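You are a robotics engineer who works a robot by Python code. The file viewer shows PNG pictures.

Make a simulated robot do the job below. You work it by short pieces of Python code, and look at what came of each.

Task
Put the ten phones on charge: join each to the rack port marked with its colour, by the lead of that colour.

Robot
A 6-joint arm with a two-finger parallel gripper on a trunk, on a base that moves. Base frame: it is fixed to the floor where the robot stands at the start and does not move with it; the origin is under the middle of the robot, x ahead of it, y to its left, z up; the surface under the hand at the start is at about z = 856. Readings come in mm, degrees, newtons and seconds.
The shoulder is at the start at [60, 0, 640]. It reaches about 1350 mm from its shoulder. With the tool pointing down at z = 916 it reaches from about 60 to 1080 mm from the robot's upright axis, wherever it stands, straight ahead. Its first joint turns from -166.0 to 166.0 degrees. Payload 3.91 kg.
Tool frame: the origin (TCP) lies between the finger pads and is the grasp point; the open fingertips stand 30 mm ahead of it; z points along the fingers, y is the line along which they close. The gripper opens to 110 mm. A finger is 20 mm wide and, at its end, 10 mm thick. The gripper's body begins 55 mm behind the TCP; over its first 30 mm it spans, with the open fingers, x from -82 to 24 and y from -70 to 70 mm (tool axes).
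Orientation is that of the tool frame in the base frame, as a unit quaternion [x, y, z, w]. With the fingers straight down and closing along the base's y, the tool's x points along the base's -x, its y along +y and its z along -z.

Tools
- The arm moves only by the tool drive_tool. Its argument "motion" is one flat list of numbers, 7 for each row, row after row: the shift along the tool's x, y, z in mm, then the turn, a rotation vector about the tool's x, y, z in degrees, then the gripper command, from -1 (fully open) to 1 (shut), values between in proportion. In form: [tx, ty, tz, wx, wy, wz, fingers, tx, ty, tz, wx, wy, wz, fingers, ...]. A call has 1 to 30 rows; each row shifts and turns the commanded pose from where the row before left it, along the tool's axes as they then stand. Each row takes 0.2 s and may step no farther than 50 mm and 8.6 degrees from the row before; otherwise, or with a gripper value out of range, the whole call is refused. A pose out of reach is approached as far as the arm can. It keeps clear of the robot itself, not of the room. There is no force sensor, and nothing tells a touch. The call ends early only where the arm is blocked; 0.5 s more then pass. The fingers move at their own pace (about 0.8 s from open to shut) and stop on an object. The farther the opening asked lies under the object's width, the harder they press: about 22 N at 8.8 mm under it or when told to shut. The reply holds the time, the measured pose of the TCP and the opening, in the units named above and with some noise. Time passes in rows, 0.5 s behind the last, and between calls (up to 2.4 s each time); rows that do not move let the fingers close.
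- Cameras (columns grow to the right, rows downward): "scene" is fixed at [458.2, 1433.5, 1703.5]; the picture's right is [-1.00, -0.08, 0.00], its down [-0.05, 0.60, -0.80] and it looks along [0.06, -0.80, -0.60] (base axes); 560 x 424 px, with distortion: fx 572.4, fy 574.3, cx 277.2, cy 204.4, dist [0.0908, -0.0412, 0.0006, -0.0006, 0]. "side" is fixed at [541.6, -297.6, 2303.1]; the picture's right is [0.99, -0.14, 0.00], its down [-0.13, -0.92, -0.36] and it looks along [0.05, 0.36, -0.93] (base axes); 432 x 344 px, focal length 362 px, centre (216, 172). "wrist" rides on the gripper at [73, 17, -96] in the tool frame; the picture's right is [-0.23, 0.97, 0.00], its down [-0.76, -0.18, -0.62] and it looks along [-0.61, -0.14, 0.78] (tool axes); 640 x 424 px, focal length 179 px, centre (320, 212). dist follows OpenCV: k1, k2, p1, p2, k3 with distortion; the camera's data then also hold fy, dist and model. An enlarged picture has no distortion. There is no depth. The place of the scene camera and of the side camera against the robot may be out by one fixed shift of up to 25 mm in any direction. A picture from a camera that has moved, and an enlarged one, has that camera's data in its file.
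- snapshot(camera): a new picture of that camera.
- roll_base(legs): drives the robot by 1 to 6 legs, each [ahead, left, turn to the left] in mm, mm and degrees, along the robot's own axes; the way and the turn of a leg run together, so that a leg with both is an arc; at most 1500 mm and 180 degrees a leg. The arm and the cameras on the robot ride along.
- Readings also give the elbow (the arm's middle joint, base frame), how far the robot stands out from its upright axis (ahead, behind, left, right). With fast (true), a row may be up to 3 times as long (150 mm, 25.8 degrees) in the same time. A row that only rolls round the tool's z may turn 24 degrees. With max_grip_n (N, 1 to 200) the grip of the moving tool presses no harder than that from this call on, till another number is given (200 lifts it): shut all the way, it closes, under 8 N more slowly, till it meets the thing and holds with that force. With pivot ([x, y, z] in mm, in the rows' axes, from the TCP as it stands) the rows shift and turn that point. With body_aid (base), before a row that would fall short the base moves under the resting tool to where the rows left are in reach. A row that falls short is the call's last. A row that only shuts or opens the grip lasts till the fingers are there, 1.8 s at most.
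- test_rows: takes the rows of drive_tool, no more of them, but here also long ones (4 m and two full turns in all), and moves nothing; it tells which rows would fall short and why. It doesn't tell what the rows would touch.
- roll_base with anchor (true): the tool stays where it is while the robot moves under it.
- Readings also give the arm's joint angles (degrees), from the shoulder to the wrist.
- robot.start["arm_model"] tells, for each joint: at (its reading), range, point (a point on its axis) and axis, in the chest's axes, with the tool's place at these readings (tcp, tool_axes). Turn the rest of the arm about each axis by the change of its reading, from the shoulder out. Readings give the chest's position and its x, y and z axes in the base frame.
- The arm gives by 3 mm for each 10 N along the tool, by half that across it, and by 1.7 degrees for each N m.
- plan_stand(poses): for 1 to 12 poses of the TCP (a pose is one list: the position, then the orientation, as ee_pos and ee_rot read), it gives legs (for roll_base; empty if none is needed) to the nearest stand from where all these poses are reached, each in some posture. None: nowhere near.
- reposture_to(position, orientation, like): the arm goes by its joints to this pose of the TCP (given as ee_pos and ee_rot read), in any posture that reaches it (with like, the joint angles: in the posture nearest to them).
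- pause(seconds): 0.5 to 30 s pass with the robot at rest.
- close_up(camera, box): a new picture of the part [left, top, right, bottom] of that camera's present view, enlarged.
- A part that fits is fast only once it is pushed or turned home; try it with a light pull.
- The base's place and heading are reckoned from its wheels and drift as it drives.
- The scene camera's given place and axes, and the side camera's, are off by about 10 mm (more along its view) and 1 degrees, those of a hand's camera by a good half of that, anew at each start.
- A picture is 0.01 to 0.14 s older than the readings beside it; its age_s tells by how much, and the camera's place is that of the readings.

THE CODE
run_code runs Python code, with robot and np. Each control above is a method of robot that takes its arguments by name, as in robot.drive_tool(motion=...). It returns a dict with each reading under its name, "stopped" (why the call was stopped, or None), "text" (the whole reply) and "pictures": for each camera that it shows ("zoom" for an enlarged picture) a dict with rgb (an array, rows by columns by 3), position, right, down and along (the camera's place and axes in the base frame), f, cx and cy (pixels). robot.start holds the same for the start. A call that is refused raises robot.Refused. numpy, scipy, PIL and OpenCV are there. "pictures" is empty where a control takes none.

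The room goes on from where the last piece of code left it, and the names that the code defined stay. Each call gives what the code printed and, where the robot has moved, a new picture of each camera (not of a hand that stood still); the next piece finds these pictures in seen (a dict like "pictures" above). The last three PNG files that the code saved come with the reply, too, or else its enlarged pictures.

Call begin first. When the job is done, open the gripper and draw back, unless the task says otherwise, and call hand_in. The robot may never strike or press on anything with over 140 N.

Request:
begin()

```text
The code runs in /workdir/runs/start0.
t: 0.0
ee_pos: [573.9, 209.8, 1179.3]
ee_rot: [0.0, 1.0, -0.001, 0.0]
opening: 109.9
joint angles: [-22.4, -2.1, 0.0, 80.8, -0.1, 101.3, 22.4]
elbow: [81.3, 9.9, 1235.8]
robot x, y, heading: [1.5, -2.3, 0.2]
stands out: [698.0, 305.0, 305.0, 305.0]
chest position: [61.5, 0.8, 640.1]
chest axes: [[1.0, 0.0, -0.0026], [0.0, 1.0, -0.0007], [0.0026, 0.0007, 1.0]]
at 0 s; pictures: scene, wrist, side
```

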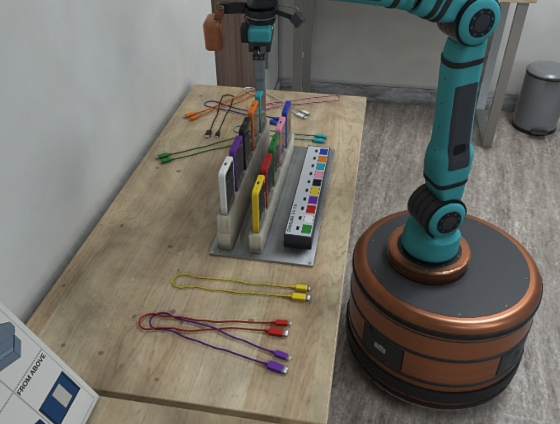

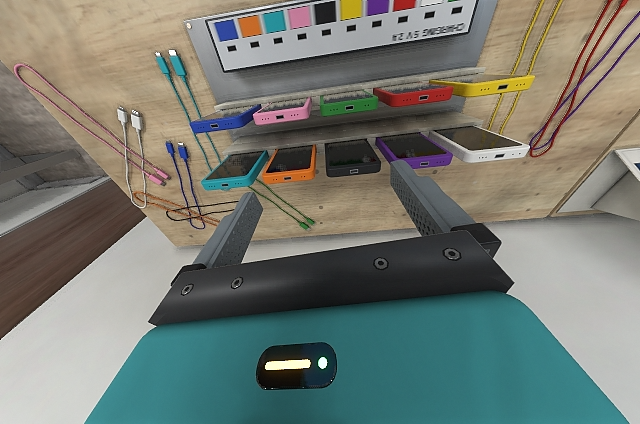

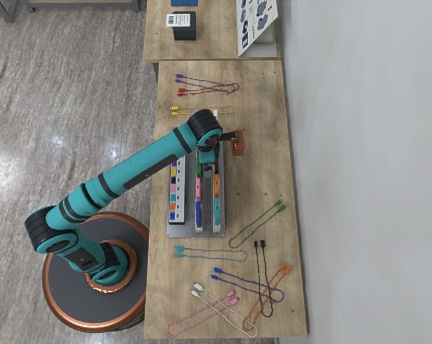

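```python
import cv2, json
from PIL import Image
print({k:v for k,v in robot.start.items() if k not in ('pictures',)})
for k,p in robot.start['pictures'].items():
    print(k,{a:b for a,b in p.items() if a!='rgb'})
a=robot.close_up(camera='side',box=[150,180,310,340])
b=robot.close_up(camera='side',box=[150,0,310,160])
c=robot.close_up(camera='scene',box=[0,290,140,424])
print(a['text'])
print({k:v for k,v in a['pictures']['zoom'].items() if k!='rgb'}, a['pictures']['zoom']['rgb'].shape)
```

```text
{'stopped': None, 'text': 't: 0.0\nee_pos: [573.9, 209.8, 1179.3]\nee_rot: [0.0, 1.0, -0.001, 0.0]\nopening: 109.9\njoint angles: [-22.4, -2.1, 0.0, 80.8, -0.1, 101.3, 22.4]\nelbow: [81.3, 9.9, 1235.8]\nrobot x, y, heading: [1.5, -2.3, 0.2]\nstands out: [698.0, 305.0, 305.0, 305.0]\nchest position: [61.5, 0.8, 640.1]\nchest axes: [[1.0, 0.0, -0.0026], [0.0, 1.0, -0.0007], [0.0026, 0.0007, 1.0]]', 't': 0.0, 'ee_pos': [573.9, 209.8, 1179.3], 'ee_rot': [0.0, 1.0, -0.001, 0.0], 'opening': 109.9, 'joint angles': [-22.4, -2.1, 0.0, 80.8, -0.1, 101.3, 22.4], 'elbow': [81.3, 9.9, 1235.8], 'robot x, y, heading': [1.5, -2.3, 0.2], 'stands out': [698.0, 305.0, 305.0, 305.0], 'chest position': [61.5, 0.8, 640.1], 'chest axes': [[1.0, 0.0, -0.0026], [0.0, 1.0, -0.0007], [0.0026, 0.0007, 1.0]], 'arm_model': {'at': [-22.4, -2.1, 0.0, 80.75, -0.06, 101.26, 22.38], 'range': [[-164.0, 164.0], [-84.0, 118.0], [0.0, 0.0], [2.0, 147.0], [-164.0, 164.0], [-115.0, 115.0], [-172.0, 172.0]], 'point': [[-1.3, -0.3, -149.3], [-1.7, -0.4, 0.7], [-8.2, -3.1, 178.4], [19.4, 8.5, 594.8], [169.4, 70.4, 675.1], [506.5, 209.3, 749.3], [506.9, 209.4, 679.3]], 'axis': [[0.0026, 0.0007, -1.0], [-0.3811, 0.9245, -0.0004], [0.0, 0.0, 0.0], [-0.3811, 0.9245, -0.0004], [0.9059, 0.3735, 0.1995], [-0.3809, 0.9246, -0.0014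], [0.0046, 0.0004, -1.0]], 'slides': [False, False, False, False, False, False, False], 'tcp': [507.5, 209.4, 544.3], 'tool_axes': [[-1.0, -0.0003, -0.0046], [-0.0003, 1.0, 0.0004], [0.0046, 0.0004, -1.0]]}}
scene {'position': array([ 458.2, 1433.5, 1703.5]), 'right': array([-0.9972, -0.0753,  0.    ]), 'down': array([-0.0452,  0.5983, -0.8   ]), 'along': array([ 0.0603, -0.7977, -0.6   ]), 'f': 572.4, 'cx': 277.2, 'cy': 204.4, 'fy': 574.3, 'dist': array([ 0.0908, -0.0412,  0.0006, -0.0006,  0.    ]), 'model': 'radial', 'age_s': 0.115}
wrist {'position': array([ 499.5,  229.5, 1277. ]), 'right': array([ 2.268e-01,  9.739e-01, -2.000e-04]), 'down': array([ 0.7617, -0.1773,  0.6232]), 'along': array([ 0.607 , -0.1415, -0.7821]), 'f': 178.9, 'cx': 320.0, 'cy': 212.0, 'age_s': 0.112}
side {'position': array([ 541.6, -297.6, 2303.1]), 'right': array([ 0.9897, -0.1432,  0.    ]), 'down': array([-0.1334, -0.9225, -0.3623]), 'along': array([ 0.0519,  0.3585, -0.9321]), 'f': 362.4, 'cx': 216.0, 'cy': 172.0, 'age_s': 0.104}
2.15 times; it has an f, cx and cy of its own
{'position': array([ 541.6, -297.6, 2303.1]), 'right': array([ 0.9897, -0.1432,  0.    ]), 'down': array([-0.1334, -0.9225, -0.3623]), 'along': array([ 0.0519,  0.3585, -0.9321]), 'f': 779.1, 'cx': 185.9, 'cy': -17.2, 'age_s': 0.104} (344, 432, 3)
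at 0 s; pictures: 002_zoom.png, 003_zoom.png, 004_zoom.png
```

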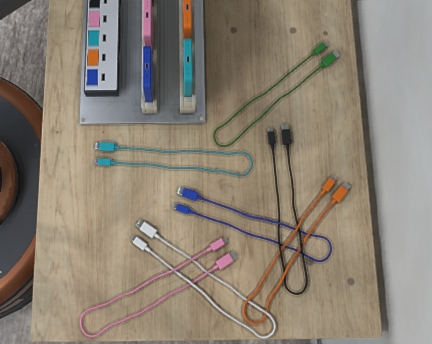

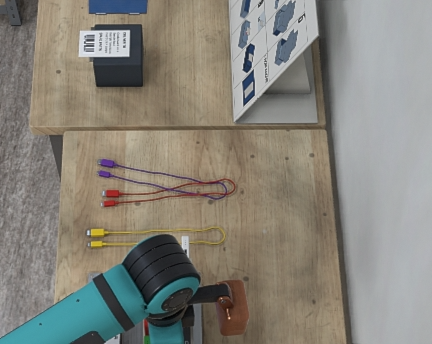

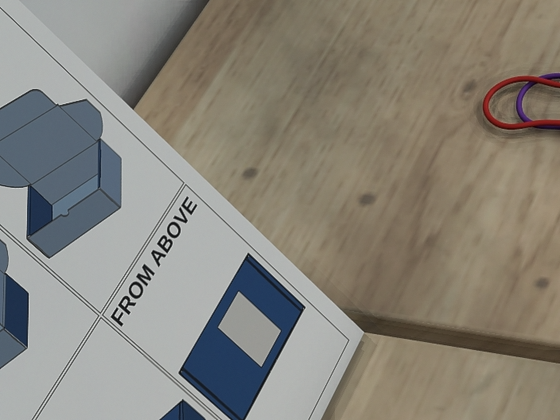

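```python
a=robot.close_up(camera='wrist',box=[200,0,360,106])
b=robot.close_up(camera='wrist',box=[340,0,500,106])
c=robot.close_up(camera='scene',box=[200,130,360,270])
```

```text
at 0 s; pictures: 005_zoom.png, 006_zoom.png, 007_zoom.png
```

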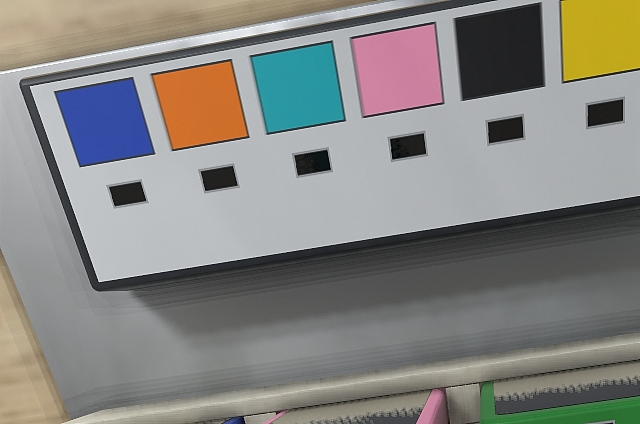

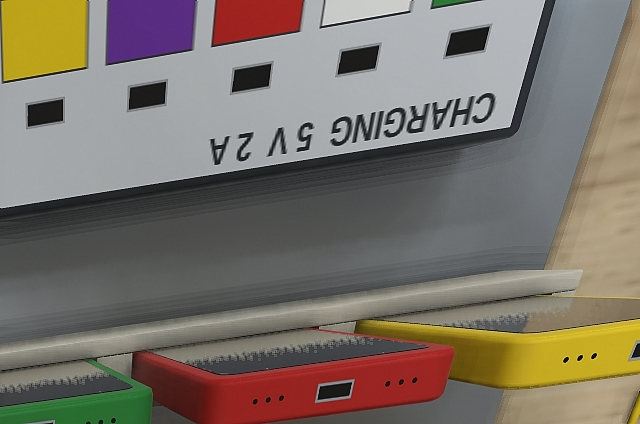

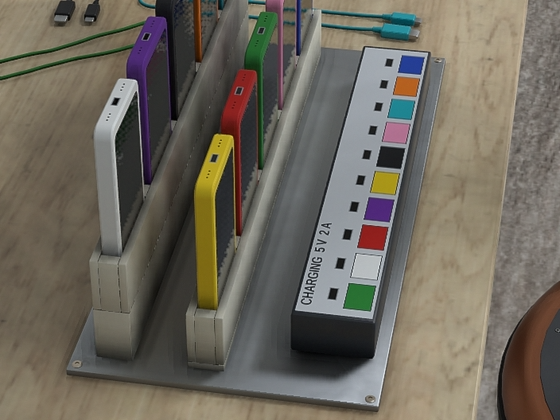

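```python
a=robot.close_up(camera='wrist',box=[180,70,380,200])
b=robot.close_up(camera='wrist',box=[90,30,240,200])
c=robot.close_up(camera='scene',box=[240,275,340,380])
```

```text
at 0 s; pictures: 008_zoom.png, 009_zoom.png, 010_zoom.png
```

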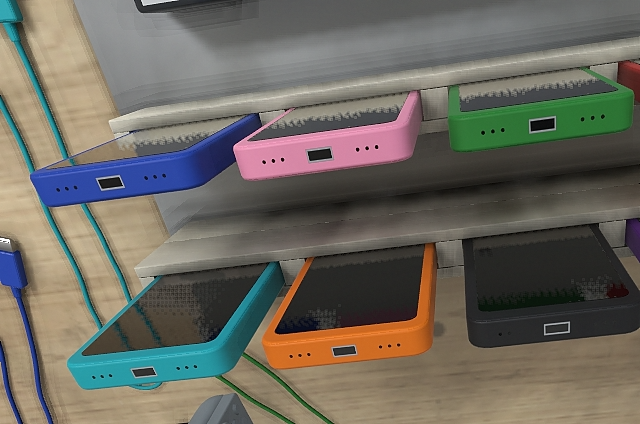

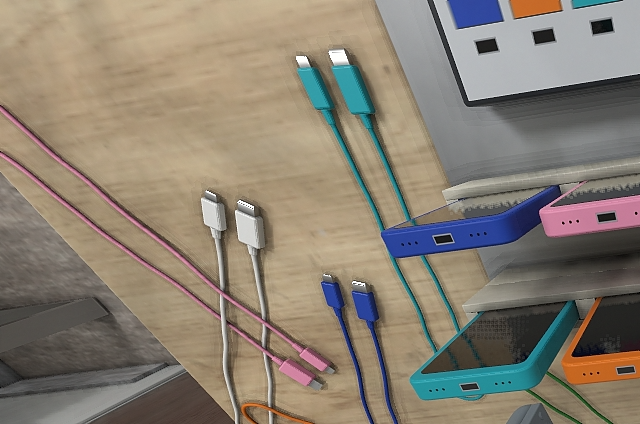

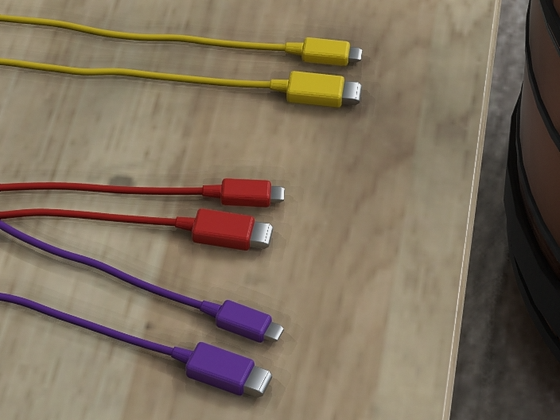

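```python
import time
t0=time.time()
a=robot.close_up(camera='scene',box=[190,0,330,120])
print(time.time()-t0, a.keys())
t0=time.time()
for i in range(4):
    r=robot.pause(seconds=0.5)
    print(r['t'],r['ee_pos'],r['ee_rot'],r['opening'],r['joint angles'],r['chest position'],r['robot x, y, heading'])
print(time.time()-t0)
a=robot.close_up(camera='side',box=[170,100,270,190])
a=robot.close_up(camera='wrist',box=[370,140,520,270])
print(a['text'],a['pictures']['zoom']['position'])
```

```text
0.6905174255371094 dict_keys(['stopped', 'text', '3.56 times; it has an f, cx and cy of its own', 'pictures'])
0.5 [574.2, 209.5, 1178.9] [0.0, 1.0, -0.001, -0.001] 109.9 [-22.4, -2.1, 0.0, 80.7, -0.1, 101.3, 22.3] [61.5, 0.8, 640.1] [1.5, -2.3, 0.2]
1.0 [574.2, 209.5, 1179.0] [0.0, 1.0, -0.001, -0.001] 109.9 [-22.4, -2.1, 0.0, 80.7, -0.1, 101.3, 22.3] [61.5, 0.8, 640.1] [1.5, -2.3, 0.2]
1.5 [574.2, 209.5, 1179.0] [0.0, 1.0, -0.001, -0.001] 109.9 [-22.4, -2.1, 0.0, 80.7, -0.1, 101.3, 22.3] [61.5, 0.8, 640.1] [1.5, -2.3, 0.2]
2.0 [574.2, 209.5, 1179.0] [0.0, 1.0, -0.001, -0.001] 109.9 [-22.4, -2.1, 0.0, 80.7, -0.1, 101.3, 22.3] [61.5, 0.8, 640.1] [1.5, -2.3, 0.2]
1.2896349430084229
3.26 times; it has an f, cx and cy of its own [ 499.9  229.3 1276.8]
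at 2 s; pictures: scene, wrist, side, 011_zoom.png, 016_zoom.png, 017_zoom.png
```

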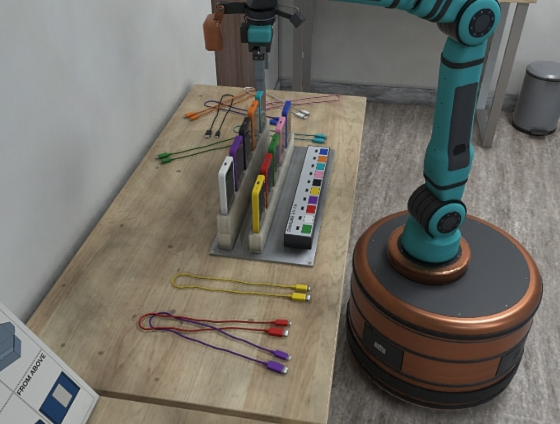

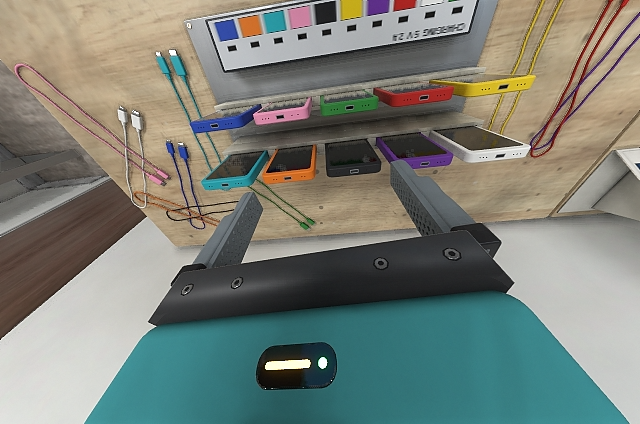

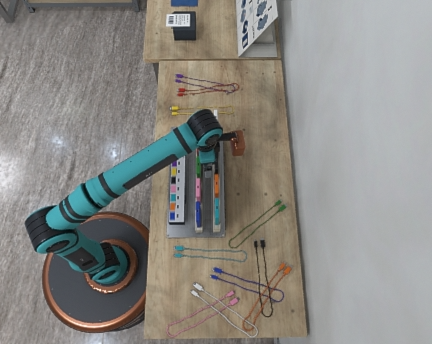

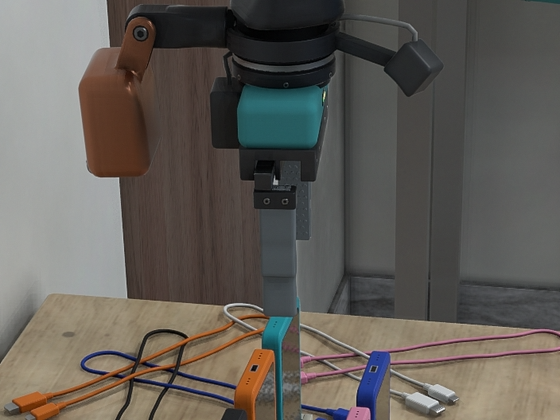

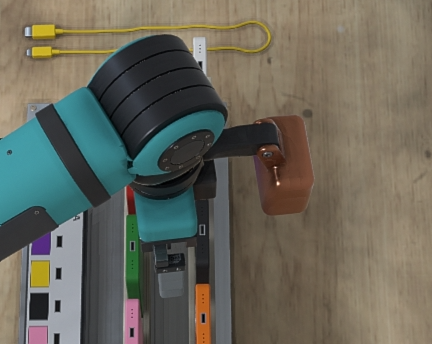

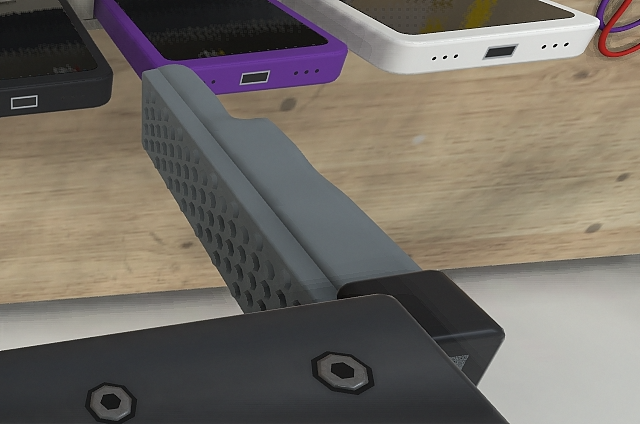

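```python
from scipy.spatial.transform import Rotation as Rot, Slerp
from scipy.optimize import least_squares
np.set_printoptions(precision=2,suppress=True,linewidth=160)
def ray(p,u,v):
    x=(u-p['cx'])/p['f']; y=(v-p['cy'])/p.get('fy',p['f'])
    if 'dist' in p:
        x,y=cv2.undistortPoints(np.array([[[x,y]]],float),np.eye(3),np.array(p['dist']))[0,0]
    d=np.array(p['right'])*x+np.array(p['down'])*y+np.array(p['along'])
    return np.array(p['position'],float),d/np.linalg.norm(d)
def onz(p,u,v,z):
    o,d=ray(p,u,v); return o+d*(z-o[2])/d[2]
def proj(p,X):
    X=np.atleast_2d(X)-p['position']; z=X@p['along']; x=X@p['right']/z; y=X@p['down']/z
    if 'dist' in p:
        k1,k2,p1,p2,k3=p['dist']; r2=x*x+y*y; s=1+k1*r2+k2*r2*r2
        x,y=x*s+2*p1*x*y+p2*(r2+2*x*x), y*s+p1*(r2+2*y*y)+2*p2*x*y
    return np.c_[x*p['f']+p['cx'],y*p.get('fy',p['f'])+p['cy']]
def tri(obs):
    A=np.zeros((3,3));b=np.zeros(3);rs=[]
    for p,u,v in obs:
        o,d=ray(p,u,v);M=np.eye(3)-np.outer(d,d);A+=M;b+=M@o;rs.append((o,M))
    X=np.linalg.solve(A,b); return X,np.array([np.linalg.norm(M@(X-o)) for o,M in rs])
S=robot.start['pictures']
print('blue port',tri([(S['scene'],317,151),(S['side'],184,215.5),(S['wrist'],232,48)]))
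print('green port',tri([(S['scene'],300,227),(S['wrist'],457,10.3)]))
print('blue phone',tri([(S['scene'],287.7,104),(S['side'],198.3,211),(S['wrist'],214,127)]))
print('yellow phone',tri([(S['scene'],260.5,182.5),(S['wrist'],503,87)]))
print('white phone',tri([(S['scene'],228,163.5),(S['wrist'],499,156)]))
print('teal phone',tri([(S['scene'],260,94),(S['side'],217,211),(S['wrist'],225,186)]))
for n,u,v in [('purple',180,76),('red',181,90),('yellow',175,108),('teal',179,248),('blue',217,270),('white',198,287),('pink',236,300),('black',263,242),('green',283,208),('orange',288,269),('corner',145,338),('corner',308,338),('corner',160,61),('corner',283,60)]:
    print(n,onz(S['side'],u,v,858))
z1=robot.close_up(camera='scene',box=[190,0,330,120])['pictures']['zoom']
z2=robot.close_up(camera='side',box=[170,100,270,190])['pictures']['zoom']
for u,v in [(82,170),(150,175),(85,60),(150,70),(280,315),(280,180),(135,10),(443,68),(410,95)]:
    o,d=ray(z1,u,v)
    print((u,v),[ (o+d*(yy-o[1])/d[1])-[574,209.5,1179] for yy in (209.5,245)])
```

```text
blue port (array([452.15,  88.21, 876.93]), array([ 2.81, 14.92, 13.91]))
green port (array([480.84, 437.02, 893.92]), array([1.48, 1.48]))
blue phone (array([ 529.76,   61.98, 1000.83]), array([5.36, 3.62, 4.64]))
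yellow phone (array([ 567.35,  441.81, 1013.03]), array([1.3, 1.3]))
white phone (array([ 636.75,  433.86, 1052.26]), array([0.27, 0.27]))
teal phone (array([ 603.96,   45.39, 1023.06]), array([4.94, 9.41, 4.64]))
purple [522.46 768.94 858.  ]
red [518.65 690.13 858.  ]
yellow [480.82 597.33 858.  ]
teal [431.05 -40.05 858.  ]
blue [ 567.63 -145.18  858.  ]
white [ 486.96 -197.02  858.  ]
pink [ 622.58 -263.83  858.  ]
black [764.39 -64.35 858.  ]
green [872.42  61.23 858.  ]
orange [ 840.46 -180.86  858.  ]
corner [ 274.31 -344.98  858.  ]
corner [ 860.14 -429.75  858.  ]
corner [435.7  869.53 858.  ]
corner [1028.1  789.8  858. ]
(82, 170) [array([140.82,   0.  ,  28.09]), array([133.38,  35.5 ,  42.48])]
(150, 175) [array([97.57,  0.  , 26.11]), array([91.38, 35.5 , 40.56])]
(85, 60) [array([133.56,   0.  ,  98.27]), array([126.33,  35.5 , 110.63])]
(150, 70) [array([93.77,  0.  , 93.14]), array([ 87.69,  35.5 , 105.65])]
(280, 315) [array([ 16.76,   0.  , -67.22]), array([ 12.91,  35.5 , -50.05])]
(280, 180) [array([15.09,  0.  , 25.33]), array([11.3 , 35.5 , 39.81])]
(135, 10) [array([100.82,   0.  , 129.37]), array([ 94.53,  35.5 , 140.83])]
(443, 68) [array([-85.27,   0.  ,  99.06]), array([-86.15,  35.5 , 111.4 ])]
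(410, 95) [array([-65.64,   0.  ,  81.93]), array([-67.1 ,  35.5 ,  94.76])]
at 2 s; pictures: 019_zoom.png, 020_zoom.png
```

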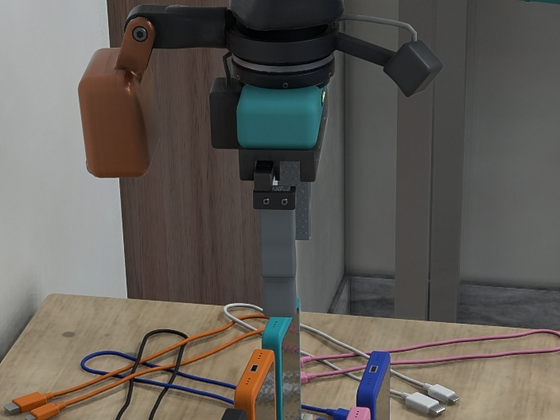

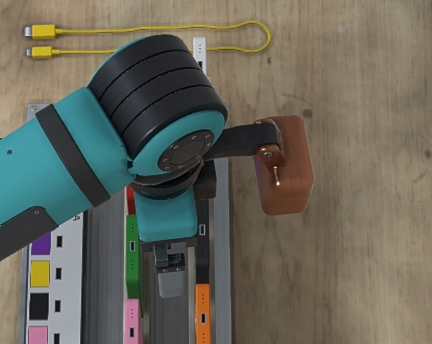

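```python
G={'grip':-1.0}
def rd(r):
    G['r']=r; G['p']=np.array(r['ee_pos'],float); G['R']=Rot.from_quat(r['ee_rot']).as_matrix(); return r
rd(r)
G['cp']=G['p'].copy(); G['cR']=G['R'].copy()
def gcmd(mm): return float(np.clip(1-2*mm/110,-1,1))
def mkrows(p0,R0,wps,grip,step=35,ang=7,piv=None):
    rows=[];p=p0.copy();R=R0.copy();piv=np.zeros(3) if piv is None else np.array(piv,float)
    for p1,R1 in wps:
        p1=np.array(p1,float)
        w=Rot.from_matrix(R.T@R1).as_rotvec(); a0=p+R@piv;a1=p1+R1@piv
        n=int(max(1,np.ceil((np.linalg.norm(a1-a0)+np.linalg.norm(w)*np.linalg.norm(piv))/step),np.ceil(np.degrees(np.linalg.norm(w))/ang)))
        Rs=R.copy()
        for i in range(1,n+1):
            Rn=Rs@Rot.from_rotvec(w*i/n).as_matrix(); pn=a0+(a1-a0)*i/n-Rn@piv
            rows.append(list(R.T@(pn-p))+list(np.degrees(w/n))+[grip]); p,R=pn,Rn
    return rows,p,R
def toolR(a,n,th):
    a=np.array(a,float);a/=np.linalg.norm(a);n=np.array(n,float);n-=a*(a@n);n/=np.linalg.norm(n);t=np.radians(th)
    z=a*np.sin(t)-n*np.cos(t);x=a*np.cos(t)+n*np.sin(t)
    return np.c_[x,np.cross(z,x),z]
def hd(d): return np.array([np.cos(np.radians(d)),np.sin(np.radians(d)),0])
UP=np.array([0,0,1.])
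def test(wps,step=300,ang=60):
    rows,_,_=mkrows(G['cp'],G['cR'],wps,G['grip'],step,ang)
    return robot.test_rows(motion=[float(x) for r_ in rows for x in r_])['text']
Rins=toolR(-UP,hd(175),30)
print('ins',test([([400,250,1150],Rins),([430,90,935],Rins),([460,440,935],Rins)]))
print('phone',test([([400,250,1150],Rins),([590,60,1100],Rins),([620,440,1100],Rins)]))
for n,p,h in [('purple',[530,760,887],170),('yellow',[490,590,887],175),('teal',[440,-40,887],175),('blue',[570,-145,887],160),('white',[490,-200,887],135),('green',[870,60,887],35),('black',[764,-64,887],85),('pink',[620,-264,887],20)]:
    R=toolR(hd(h),UP,28)
    print(n,test([(np.array(p)+[0,0,280],R),(p,R)]))
```

```text
ins every row is in reach
phone every row is in reach
purple would fall short: row 2, 3 (row 2: joint 5 at its end (1 is at the shoulder); short by 196.0 mm and 11.0 degrees; another posture of the arm reaches the last pose; with body_aid the robot looks for a place from which the rows are in reach)
yellow would fall short: row 2 (row 2: joint 5 at its end (1 is at the shoulder); short by 86.0 mm and 7.0 degrees; another posture of the arm reaches the last pose; with body_aid the robot looks for a place from which the rows are in reach)
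teal would fall short: row 1, 2 (row 1: joint 5 at its end (1 is at the shoulder); short by 117.0 mm and 12.0 degrees; another posture of the arm reaches the last pose; with body_aid the robot looks for a place from which the rows are in reach)
blue would fall short: row 2, 3 (row 2: joint 5 at its end (1 is at the shoulder); short by 142.0 mm and 14.0 degrees; another posture of the arm reaches the last pose; with body_aid the robot looks for a place from which the rows are in reach)
white would fall short: row 2, 3 (row 2: joint 5 at its end (1 is at the shoulder); short by 136.0 mm and 18.0 degrees; another posture of the arm reaches the last pose; with body_aid the robot looks for a place from which the rows are in reach)
green every row is in reach
black every row is in reach
pink every row is in reach
at 2 s; pictures: scene, wrist, side
```

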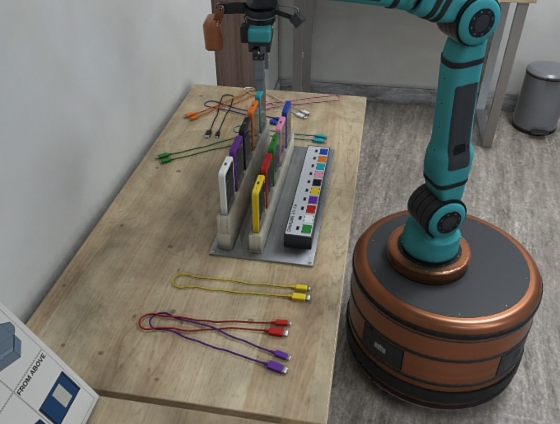

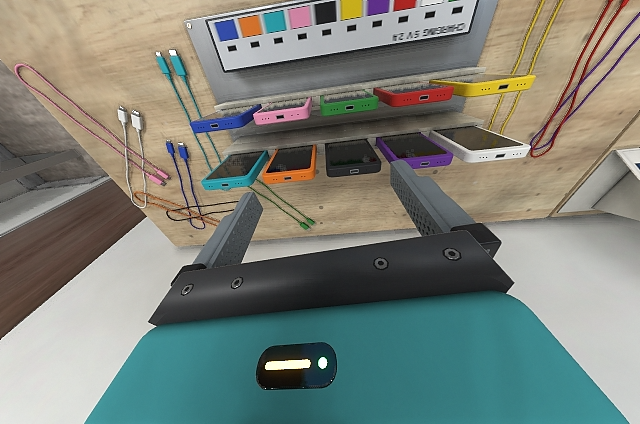

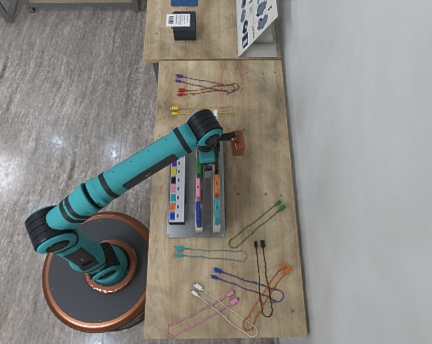

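```python
AM=robot.start['arm_model']; JI=[0,1,3,4,5,6]
CH_p=np.array(robot.start['chest position']); CH_R=np.array(robot.start['chest axes']).T
LO=np.array([AM['range'][i][0] for i in JI]);HI=np.array([AM['range'][i][1] for i in JI])
def fk(q,pts=False):
    R=np.eye(3);t=np.zeros(3);P=[]
    for k,i in enumerate(JI):
        ax=np.array(AM['axis'][i]);ax=ax/np.linalg.norm(ax);pt=np.array(AM['point'][i])
        P.append(CH_p+CH_R@(R@pt+t))
        Rj=Rot.from_rotvec(ax*np.radians(q[k]-AM['at'][i])).as_matrix()
        t=t+R@(pt-Rj@pt);R=R@Rj
    p=CH_p+CH_R@(R@np.array(AM['tcp'])+t);Rt=CH_R@R@np.array(AM['tool_axes']).T
    return (p,Rt,P) if pts else (p,Rt)
def qnow(): return np.array(G['r']['joint angles'])[JI]
def ik(p,R,q0=None):
    q0=qnow() if q0 is None else q0
    def f(q):
        a,B=fk(q); return np.r_[a-p,200*Rot.from_matrix(R.T@B).as_rotvec()]
    s=least_squares(f,q0,method='lm'); return s.x,np.linalg.norm(s.fun)
print(fk(qnow()))
for n,p,h in [('purple',[530,760,887],165),('red',[520,690,887],175),('yellow',[490,590,887],175),('teal',[440,-40,887],175),('blue',[570,-145,887],155),('white',[490,-200,887],135),('green',[870,60,887],35),('black',[764,-64,887],85),('pink',[620,-264,887],20)]:
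    for th in (20,28):
        q,e=ik(np.array(p),toolR(hd(h),UP,th)); print(n,th,q,round(e,1))
for p in ([430,90,935],[460,440,935],[520,60,1050],[540,440,1050],[590,60,1090],[620,440,1090]):
    q,e=ik(np.array(p),Rins,np.array([-20,-20,120,30,40,0.])); print(p,q,round(e,1),fk(q,True)[2][2])
```

```text
(array([ 570.38,  210.41, 1183.39]), array([[-1., -0.,  0.],
       [-0.,  1., -0.],
       [-0., -0., -1.]]))
purple 20 [-54.04  33.74  64.06  18.63  89.65  67.71] 0.0
purple 28 [-52.53  34.96  63.23  25.75  92.98  66.34] 0.0
red 20 [-52.21  28.04  73.35  16.71  89.78  55.51] 0.0
red 28 [-50.78  29.73  71.87  22.92  94.67  54.37] 0.0
yellow 20 [-49.41  18.33  87.98  16.19  85.82  51.5 ] 0.0
yellow 28 [-47.85  20.06  86.73  21.98  90.95  49.76] 0.0
teal 20 [  5.89 -11.76 122.55  -0.3   89.22  -0.83] 0.0
teal 28 [  5.84  -8.8  121.19  -0.4   95.61  -0.78] 0.0
blue 20 [ 16.96   2.49 108.34   2.74  88.99   7.52] 0.0
blue 28 [ 17.29   5.23 106.42   3.63  96.13   7.21] 0.0
white 20 [ 27.52  -3.08 114.37   5.9   87.87  16.28] 0.0
white 28 [ 28.31  -0.36 112.78   7.77  94.54  15.45] 0.0
green 20 [ -1.47  16.85  90.09  13.04  56.88 140.89] 0.0
green 28 [ -0.34  15.06  93.82  20.59  49.38 134.86] 0.0
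black 20 [10.89 12.87 95.53 20.65 74.74 78.08] 0.0
black 28 [12.97 13.44 96.02 28.56 76.55 73.78] 0.0
pink 20 [ 30.26  -0.1  111.23  18.25  57.14 121.36] 0.0
pink 28 [ 32.33  -1.31 113.8   27.76  52.94 113.57] 0.0
[430, 90, 935] [-28.53 -36.9  142.78 -59.35  33.78  72.85] 0.0 [-220.35 -151.92 1142.59]
[460, 440, 935] [-63.86  -4.97 120.93 -68.83  60.03 104.51] 0.0 [  57.48   -4.37 1235.32]
[520, 60, 1050] [-14.85 -29.9  127.38 -37.03  29.23  43.6 ] 0.0 [-187.06  -65.07 1177.7 ]
[540, 440, 1050] [-56.31  -4.07 107.59 -62.89  58.6   87.93] 0.0 [  62.09    3.8  1235.33]
[590, 60, 1090] [-12.   -22.87 119.01 -31.79  28.73  37.23] 0.0 [-123.81  -38.66 1204.93]
[620, 440, 1090] [-49.89   0.12  99.01 -59.65  55.18  79.71] 0.0 [  90.38   36.68 1233.45]
at 2 s; pictures: none, as the robot has not moved
```

```python
def drive(rows,**kw):
    out=None
    for i in range(0,len(rows),30):
        out=rd(robot.drive_tool(motion=[float(x) for r_ in rows[i:i+30] for x in r_],**kw))
        if out['stopped']:
            print('STOPPED',out['stopped'],out['text']); G['cp']=G['p'].copy();G['cR']=G['R'].copy(); raise RuntimeError('stopped')
    return out
def go(wps,grip=None,step=35,ang=7,piv=None,base='cmd',**kw):
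    if grip is not None: G['grip']=grip
    p0,R0=(G['cp'],G['cR']) if base=='cmd' else (G['p'],G['R'])
    rows,p,R=mkrows(p0,R0,wps,G['grip'],step,ang,piv)
    G['cp'],G['cR']=p,R
    return drive(rows,**kw)
def err():
    return G['p']-G['cp'],np.degrees(Rot.from_matrix(G['R']@G['cR'].T).as_rotvec())
t0=time.time()
Rv=toolR(hd(180),UP,0)
r=go([([540,260,1150],Rv)]);print(r['text'],err(),time.time()-t0)
r=go([([520,260,1120],toolR(hd(180),UP,15))]);print(r['ee_pos'],err(),time.time()-t0)
for i in range(3):
    r=drive([[0,0,0,0,0,0,-1]]);print(r['ee_pos'],err(),time.time()-t0)
```

```text
t: 3.7
ee_pos: [538.2, 262.8, 1150.6]
ee_rot: [0.0, 1.0, -0.001, -0.001]
opening: 109.9
joint angles: [-28.8, -3.7, 0.0, 85.5, -0.1, 98.2, 28.8]
elbow: [66.6, 4.8, 1238.4]
joints allow a turn about the tool's z of: [140.0, -200.0]
robot x, y, heading: [1.5, -2.3, 0.2]
stands out: [663.0, 305.0, 332.0, 305.0]
chest position: [61.4, 0.9, 640.1]
chest axes: [[1.0, 0.0, -0.0025], [0.0, 1.0, -0.0008], [0.0025, 0.0008, 1.0]] (array([-1.8,  2.8,  0.6]), array([-0.11,  0.11,  0.  ])) 0.9089868068695068
[518.1, 259.5, 1121.7] (array([-1.9, -0.5,  1.7]), array([ 0.11, -0.3 , -0.01])) 1.6575663089752197
[518.4, 259.6, 1121.6] (array([-1.6, -0.4,  1.6]), array([ 0.11, -0.3 , -0.01])) 1.8562312126159668
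[518.3, 259.7, 1121.7] (array([-1.7, -0.3,  1.7]), array([ 0.11, -0.3 , -0.01])) 2.086202383041382
[518.3, 259.7, 1121.7] (array([-1.7, -0.3,  1.7]), array([ 0.11, -0.3 , -0.01])) 2.3226516246795654
at 6 s; pictures: scene, wrist, side
```

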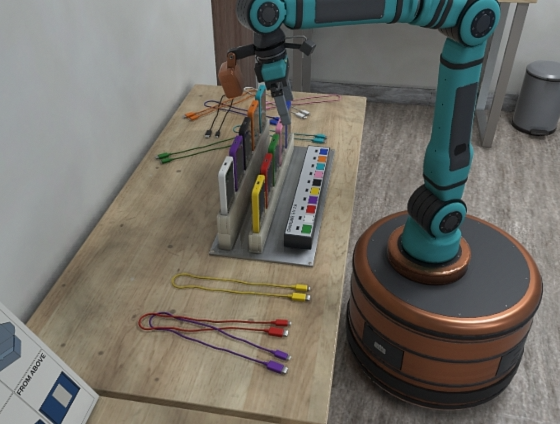

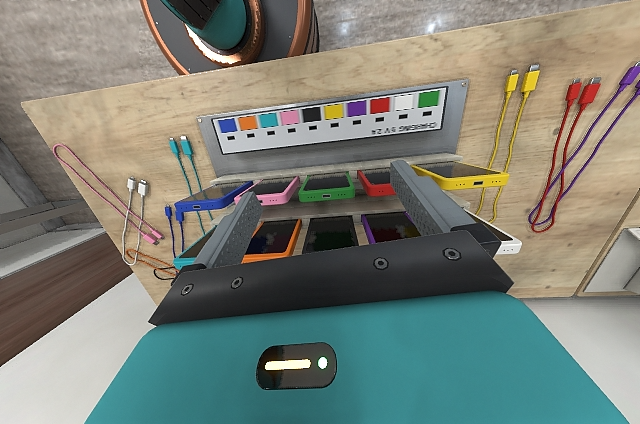

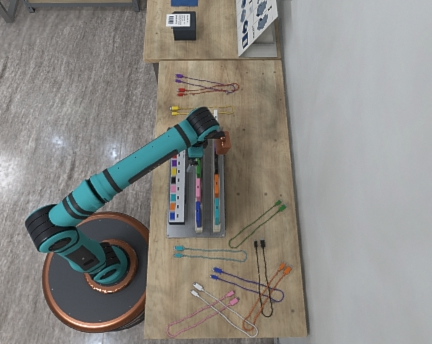

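```python
W0=S['wrist'];W1=seen['wrist']
b=tri([(W0,232,48),(W1,231,138.5)]);g=tri([(W0,457,10.3),(W1,427,115)]);print(b,g)
for n,a_,b_ in [('blue',(214,127),(196,205)),('green',(349.5,109),(326,196)),('yellow',(503,87),(478,183)),('pink',(280,118),(266,199))]:
    print(n,tri([(W0,*a_),(W1,*b_)]))
def zoom(cam,u,v,k=6):
    W,H={'wrist':(640,424),'scene':(560,424),'side':(432,344)}[cam]
    w,h=W/k,H/k
    l=float(np.clip(u-w/2,0,W-w));t=float(np.clip(v-h/2,0,H-h))
    return robot.close_up(camera=cam,box=[l,t,l+w,t+h])['pictures']['zoom']
z=zoom('wrist',326,196);print({k:v for k,v in z.items() if k!='rgb'})
z=zoom('wrist',312,127)
z=zoom('wrist',522,85,8)
```

```text
(array([442.21,  98.54, 889.  ]), array([0.9, 0.9])) (array([480.83, 424.38, 917.72]), array([0.35, 0.35]))
blue (array([527.54,  61.72, 992.75]), array([1.26, 1.26]))
green (array([ 547.37,  257.58, 1008.08]), array([0.8, 0.8]))
yellow (array([ 564.78,  437.93, 1016.17]), array([0.96, 0.96]))
pink (array([545.23, 155.35, 963.45]), array([1.93, 1.93]))
{'position': array([ 472.6,  278. , 1232.6]), 'right': array([ 0.22,  0.97, -0.05]), 'down': array([ 0.9 , -0.18,  0.41]), 'along': array([ 0.39, -0.14, -0.91]), 'f': 1074.3, 'cx': 284.0, 'cy': 308.1, 'age_s': 0.097}
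at 6 s; pictures: 038_zoom.png, 039_zoom.png, 040_zoom.png
```

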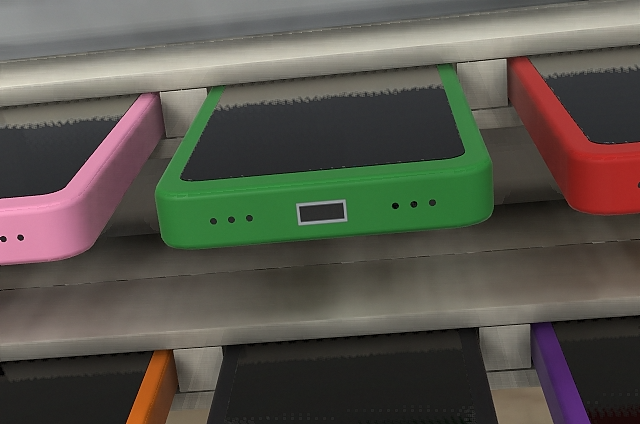

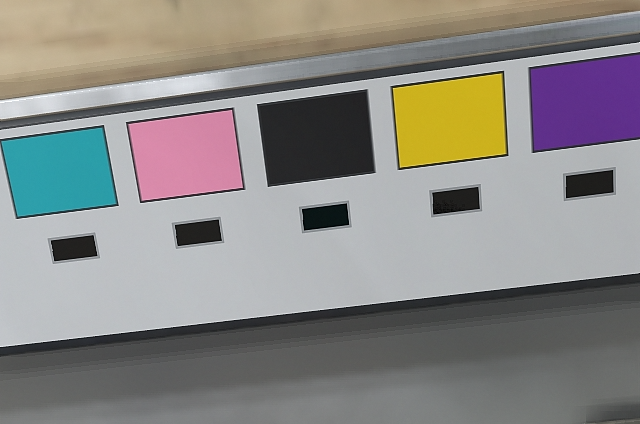

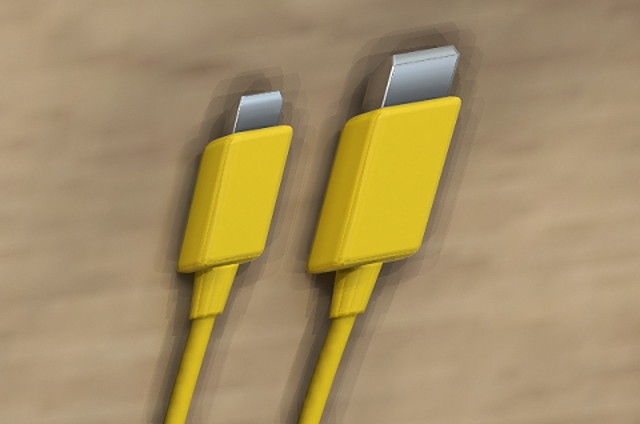

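```python
def boxpts(x0,x1,y0,y1,z0,z1,s=12):
    g=[np.linspace(a,b,max(2,int(np.ceil((b-a)/s))+1)) for a,b in ((x0,x1),(y0,y1),(z0,z1))]
    return np.array(np.meshgrid(*g)).reshape(3,-1).T
BODY=np.vstack([boxpts(-42,24,-70,70,-85,-55),boxpts(-45,40,-55,55,-240,-85),boxpts(-126,-78,-42,42,-140,-58),boxpts(58,98,-8,42,-125,-86)])
def handpts(op):
    h=op/2
    return np.vstack([BODY]+[boxpts(-10,10,*sorted((s*h,s*(h+10))),10,30,5) for s in (1,-1)]+[boxpts(-11,11,*sorted((s*h,s*(h+20))),-55,10,8) for s in (1,-1)])
# rough world: (origin xy, heading, boxes in local frame)
ENV={'o':np.array([547,257.]),'h':-5.5,'boxes':[(-125,-55,-195,195,905),(-14,14,-240,240,1015),(56,86,-240,240,1055)]}
def clear(p,R,op=110,tab=True):
    P=handpts(op)@R.T+p
    c,s=np.cos(np.radians(ENV['h'])),np.sin(np.radians(ENV['h']))
    L=np.c_[(P[:,:2]-ENV['o'])@np.array([[c,-s],[s,c]]),P[:,2]]
    out=[]
    for x0,x1,y0,y1,z1 in ENV['boxes']:
        d=np.c_[np.maximum(x0-L[:,0],L[:,0]-x1),np.maximum(y0-L[:,1],L[:,1]-y1),L[:,2]-z1]
        out.append((np.linalg.norm(np.maximum(d,0),axis=1)+np.minimum(d.max(1),0)).min())
    if tab: out.append(P[:,2].min()-856)
    out.append(340-L[:,0].max())
    return np.array(out)
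def check(wps,op=110,piv=None,p0=None,R0=None,q0=None):
    p=G['cp'].copy() if p0 is None else p0.copy();R=G['cR'].copy() if R0 is None else R0.copy();q=qnow() if q0 is None else q0
    rows,_,_=mkrows(p,R,wps,0,25,6,piv);m=[];qs=[];dq=0
    for r_ in rows:
        p=p+R@np.array(r_[:3]);R=R@Rot.from_rotvec(np.radians(r_[3:6])).as_matrix()
        m.append(clear(p,R,op));q1,e=ik(p,R,q);dq=max(dq,abs(q1-q).max());q=q1;qs.append(q)
    qs=np.array(qs)
    return dict(clr=np.min(m,0),marg=np.minimum(qs-LO,HI-qs).min(0),dq=round(dq,1),q5=round(np.abs(qs[:,4]).min(),1),q=q)
def RR(yaw,pitch,roll=0):
    return Rot.from_euler('z',yaw,degrees=True).as_matrix()@Rot.from_euler('x',roll,degrees=True).as_matrix()@toolR(hd(180),UP,pitch)
views=[([520,260,1120],RR(0,12)),([500,130,1100],RR(0,5)),([530,390,1100],RR(0,5)),([520,330,1110],RR(50,0)),([500,170,1110],RR(-45,0)),([510,260,1130],RR(0,0,25)),([510,260,1130],RR(0,0,-25)),([480,260,1100],RR(-5,-25)),([440,140,1040],RR(-5,-30)),([460,380,1040],RR(-5,-30)),([500,260,1170],RR(-5,-45)),([600,260,1170],RR(0,0))]
p,R,q=G['cp'],G['cR'],qnow()
for v in views:
    c=check([v],p0=np.array(p,float),R0=R,q0=q);print(c);p,R=v;q=c['q']
```

```text
{'clr': array([185.29,  73.66,  80.72, 232.58, 211.48]), 'marg': array([136.69,  81.8 ,  58.94, 158.34,  10.23, 143.75]), 'dq': np.float64(2.6), 'q5': np.float64(104.8), 'q': array([-27.31,  -2.2 ,  88.06,   5.66, 104.77,  28.25])}
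{'clr': array([165.5 ,  54.7 ,  78.37, 213.24, 215.  ]), 'marg': array([138.34,  72.95,  48.73, 159.2 ,  11.43, 145.6 ]), 'dq': np.float64(2.3), 'q5': np.float64(97.6), 'q': array([-15.8 , -11.05,  98.27,   1.37,  97.6 ,  15.94])}
{'clr': array([165.55,  54.28,  73.52, 213.24, 228.56]), 'marg': array([125.4 ,  73.86,  49.54, 160.86,  17.57, 133.12]), 'dq': np.float64(2.6), 'q5': np.float64(96.6), 'q': array([-38.6 ,   3.32,  83.74,   3.14,  96.85,  38.88])}
{'clr': array([166.73,  55.18,  39.55, 214.18, 228.  ]), 'marg': array([125.65,  81.74,  58.28, 161.38,  18.36, 138.98]), 'dq': np.float64(6.0), 'q5': np.float64(93.6), 'q': array([-35.62,  -2.26,  88.72,   0.  ,  93.56, -14.37])}
{'clr': array([175.  ,  65.  ,  42.36, 224.  , 242.81]), 'marg': array([129.14,  72.69,  49.64, 164.  ,  21.04, 105.92]), 'dq': np.float64(5.2), 'q5': np.float64(93.5), 'q': array([-21.07, -11.31,  97.36,   0.  ,  93.96,  66.08])}
{'clr': array([170.67,  60.97,  57.36, 219.17, 242.38]), 'marg': array([142.65,  72.37,  49.7 , 140.67,  22.69, 110.56]), 'dq': np.float64(5.3), 'q5': np.float64(84.9), 'q': array([-21.02, -10.3 ,  96.38,  23.33,  84.88,  20.78])}
{'clr': array([170.38,  62.85,  82.16, 219.34, 243.43]), 'marg': array([126.43,  74.48,  52.1 , 143.34,   6.65, 138.44]), 'dq': np.float64(5.5), 'q5': np.float64(86.9), 'q': array([-37.57,  -2.07,  88.43, -20.66, 108.35,  33.56])}
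{'clr': array([163.58,  62.5 ,  91.21, 212.58, 260.41]), 'marg': array([125.33,  68.1 ,  42.76, 144.41,  12.1 , 126.04]), 'dq': np.float64(6.0), 'q5': np.float64(73.8), 'q': array([-38.67, -15.9 , 104.24, -17.69,  73.8 ,  45.96])}
{'clr': array([104.02,  53.6 , 105.78, 153.02, 323.2 ]), 'marg': array([126.68,  56.46,  27.73, 145.75,  42.88, 126.97]), 'dq': np.float64(2.7), 'q5': np.float64(63.6), 'q': array([-28.12, -27.54, 119.27, -17.76,  63.6 ,  37.58])}
{'clr': array([104.02,  57.52, 121.27, 153.02, 355.12]), 'marg': array([111.49,  57.86,  28.55, 137.09,  46.3 , 107.87]), 'dq': np.float64(3.9), 'q5': np.float64(64.2), 'q': array([-52.51, -10.17, 106.57, -26.91,  68.7 ,  64.13])}
{'clr': array([120.49,  57.1 , 106.96, 169.49, 338.62]), 'marg': array([112.48,  66.06,  40.74, 129.05,  46.28, 108.89]), 'dq': np.float64(1.6), 'q5': np.float64(65.8), 'q': array([-42.63, -17.94, 102.72, -34.95,  65.79,  53.78])}
{'clr': array([237.18, 122.86,  85.  , 281.86, 158.09]), 'marg': array([124.09,  68.11,  47.28, 135.42,  14.66, 123.76]), 'dq': np.float64(6.4), 'q5': np.float64(68.5), 'q': array([-25.67,   2.24,  77.43,   0.  , 100.34,  25.68])}
at 6 s; pictures: none, as the robot has not moved
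```

```python
RACK=['blue','orange','teal','pink','black','yellow','purple','red','white','green']
FRONT=['blue','pink','green','red','yellow'];BACK=['teal','orange','black','purple','white']
PT={}
for i,c in enumerate(RACK): PT['r_'+c]=onz(W1,231,138.5,905)+(onz(W1,427,115,905)-onz(W1,231,138.5,905))*i/9
for c,uv in zip(FRONT,[(214,127),(280,118),(349.5,109),(424,98),(503,87)]): PT['p_'+c]=onz(W0,*uv,1008)
for c,uv in zip(BACK,[(225,186),(287.5,179.7),(353.8,172.7),(424.5,165),(499,156)]): PT['p_'+c]=onz(W0,*uv,1048)
for k,v in PT.items(): print(k,v)
DATA=[]
def inview(p,X,m=15):
    X=np.array(X);z=(X-p['position'])@p['along']
    if z<20: return None
    u,v=proj(p,X)[0]
    return (u,v) if m<u<640-m and m<v<424-m and v<275-(u-170)*0.12 else None
def collect(tag):
    r=rd(robot.pause(seconds=1.0));w=robot.snapshot(camera='wrist')['pictures']['wrist'];zs=[]
    for k,X in PT.items():
        uv=inview(w,X)
        if uv is None: continue
        if any(60<a<580 and 60<b<364 for a,b in [proj(z,X)[0] for z in zs]): continue
        zs.append(zoom('wrist',uv[0]+25,uv[1],5))
    DATA.append(dict(tag=tag,w=w,zs=zs,r=r,cp=G['cp'].copy(),cR=G['cR'].copy()));return len(zs)
t0=time.time()
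for i,v in enumerate(views):
    go([v]);n=collect(i);print(i,n,err(),round(time.time()-t0))
def sheet(ims,name,cols=3,scale=1):
    h,w=ims[0].shape[:2];ims=[cv2.resize(a,(int(w*scale),int(h*scale)),interpolation=cv2.INTER_AREA) for a in ims]
    while len(ims)%cols: ims.append(np.zeros_like(ims[0]))
    Image.fromarray(np.vstack([np.hstack(ims[i:i+cols]) for i in range(0,len(ims),cols)])).save(name)
sheet([d['w']['rgb'][:300] for d in DATA],'views.png',3,0.8)
```

```text
r_blue [444.42 107.28 905.  ]
r_orange [448.53 143.21 905.  ]
r_teal [452.64 179.13 905.  ]
r_pink [456.75 215.06 905.  ]
r_black [460.86 250.98 905.  ]
r_yellow [464.96 286.91 905.  ]
r_purple [469.07 322.83 905.  ]
r_red [473.18 358.76 905.  ]
r_white [477.29 394.68 905.  ]
r_green [481.4 430.6 905. ]
p_blue [ 527.13   71.23 1008.  ]
p_pink [ 537.34  164.99 1008.  ]
p_green [ 548.04  258.07 1008.  ]
p_red [ 557.31  352.13 1008.  ]
p_yellow [ 567.27  445.67 1008.  ]
p_teal [ 598.14   63.4  1048.  ]
p_orange [ 609.13  156.18 1048.  ]
p_black [ 619.73  249.8  1048.  ]
p_purple [ 630.07  344.24 1048.  ]
p_white [ 639.03  437.66 1048.  ]
0 8 (array([-1. ,  0.3,  1.1]), array([-0.23, -0.07,  0.02])) 5
1 8 (array([-2.3, -2.2,  2.8]), array([-0.  , -0.07, -0.11])) 10
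2 8 (array([-0.1,  1.9,  3.9]), array([-0.12, -0.07, -0.11])) 15
3 11 (array([-2.1, -0.8,  1.4]), array([ 0.3 , -0.11,  0.05])) 21
4 9 (array([-2.8,  0.7,  3.4]), array([ 0.11, -0.04,  0.08])) 28
5 8 (array([-1.3, -0.4,  1.6]), array([-0.04, -0.09, -0.14])) 33
6 10 (array([-1.8,  3. ,  2.8]), array([ 0.29,  0.17, -0.27])) 41
7 10 (array([-3.3,  2.2,  1.9]), array([-0.05,  0.02, -0.06])) 47
8 10 (array([-0.3,  0. ,  3.6]), array([ 0.11, -0.05,  0.16])) 54
9 8 (array([-2.4,  0.7,  3.7]), array([ 0.06, -0.05, -0.09])) 60
10 6 (array([-1.4,  0.7,  2. ]), array([ 0.16, -0.08,  0.11])) 65
11 9 (array([-0.4,  0.8,  3. ]), array([ 0.23, -0.11,  0.  ])) 72
at 41 s; pictures: scene, wrist, side, views.png
```

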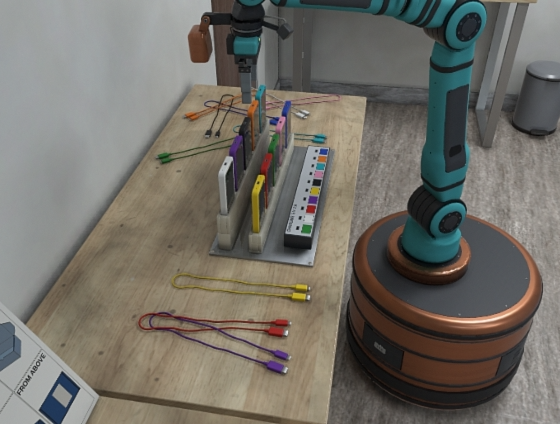

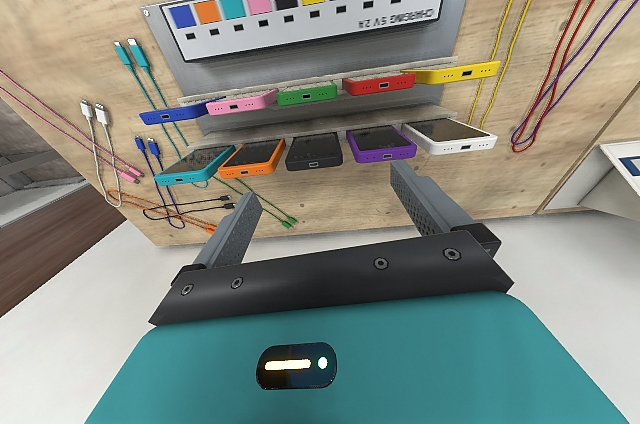

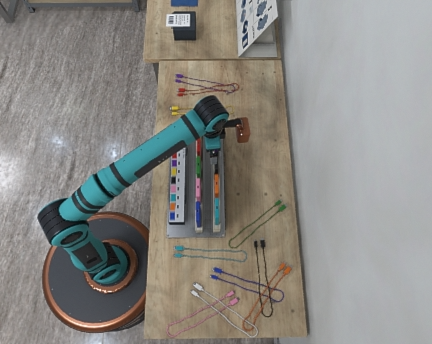

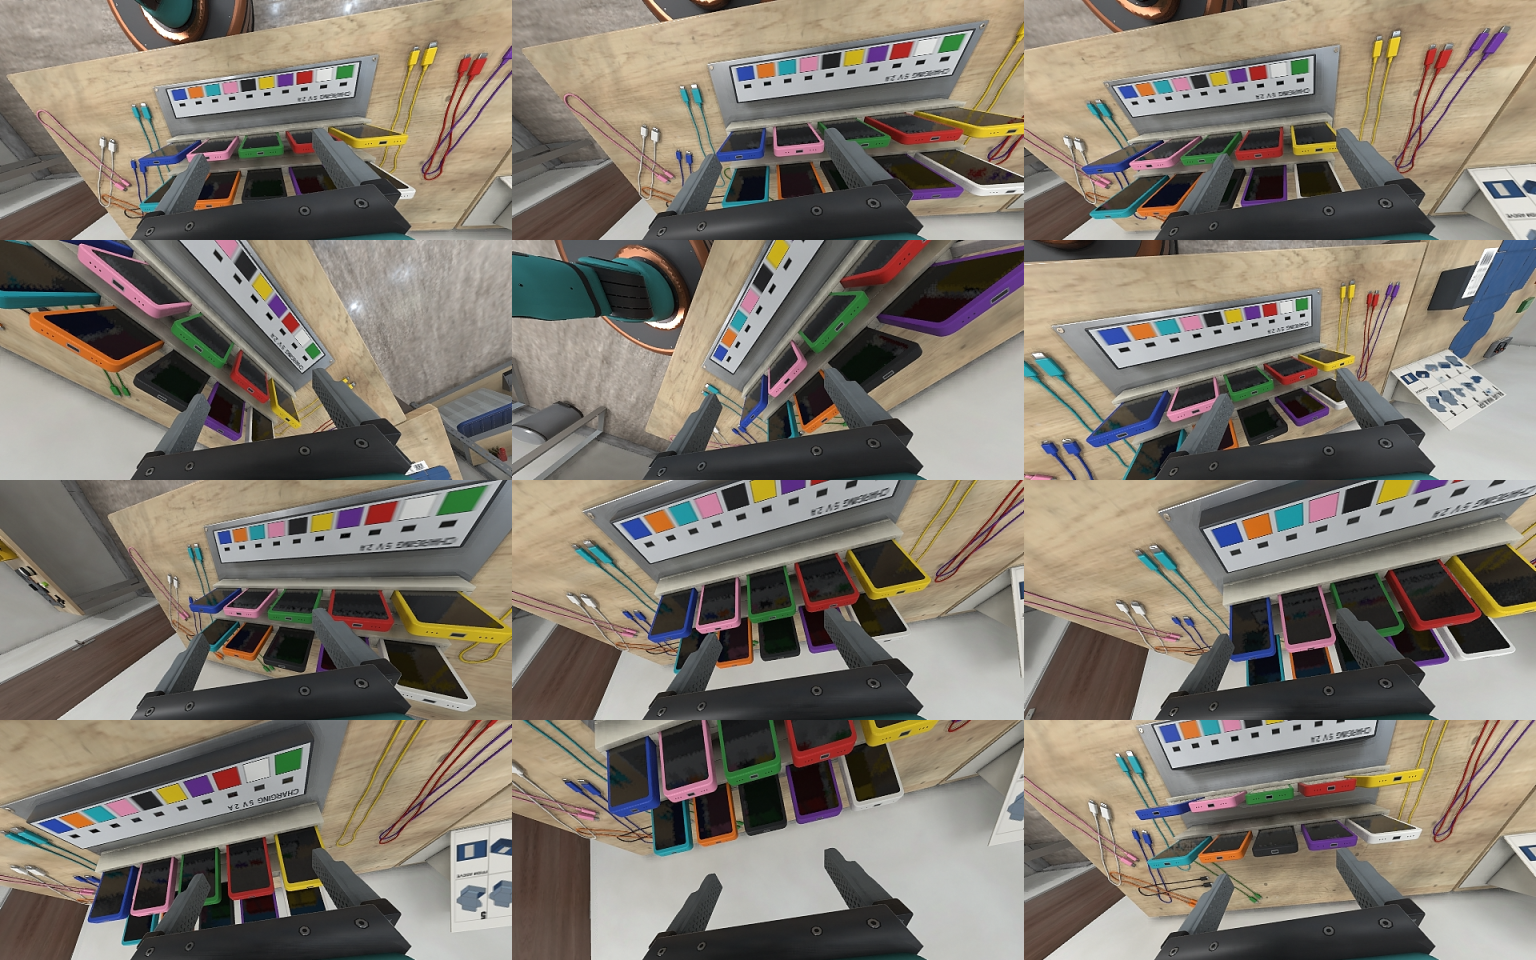

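```python
EX=hd(-6.1);EY=hd(83.9)
def ortho(p,C,ex,ey,hx,hy,res=0.1):
    xs=np.arange(-hx,hx+1e-6,res);ys=np.arange(-hy,hy+1e-6,res)
    X=np.array(C)+xs[None,:,None]*ex+ys[:,None,None]*ey
    uv=proj(p,X.reshape(-1,3)).reshape(len(ys),len(xs),2)-0.5
    im=cv2.remap(p['rgb'],uv[...,0].astype(np.float32),uv[...,1].astype(np.float32),cv2.INTER_CUBIC,borderMode=cv2.BORDER_CONSTANT)
    return im
def bestz(d,X):
    best=None
    for z in d['zs']:
        if (X-z['position'])@z['along']<20: continue
        a,b=proj(z,X)[0];m=min(a,640-a,b,424-b)
        if m>35 and (best is None or m>best[0]): best=(m,z)
    return None if best is None else best[1]
ims=[]
for k in ['r_blue','r_black','r_green','p_blue','p_green','p_yellow','p_teal','p_black','p_white']:
    for d in DATA:
        z=bestz(d,PT[k]);ims.append(np.zeros((121,121,3),np.uint8) if z is None else ortho(z,PT[k],EY,EX,15,15,0.25))
sheet(ims,'o.png',12)
```

```text
at 41 s; pictures: o.png
```

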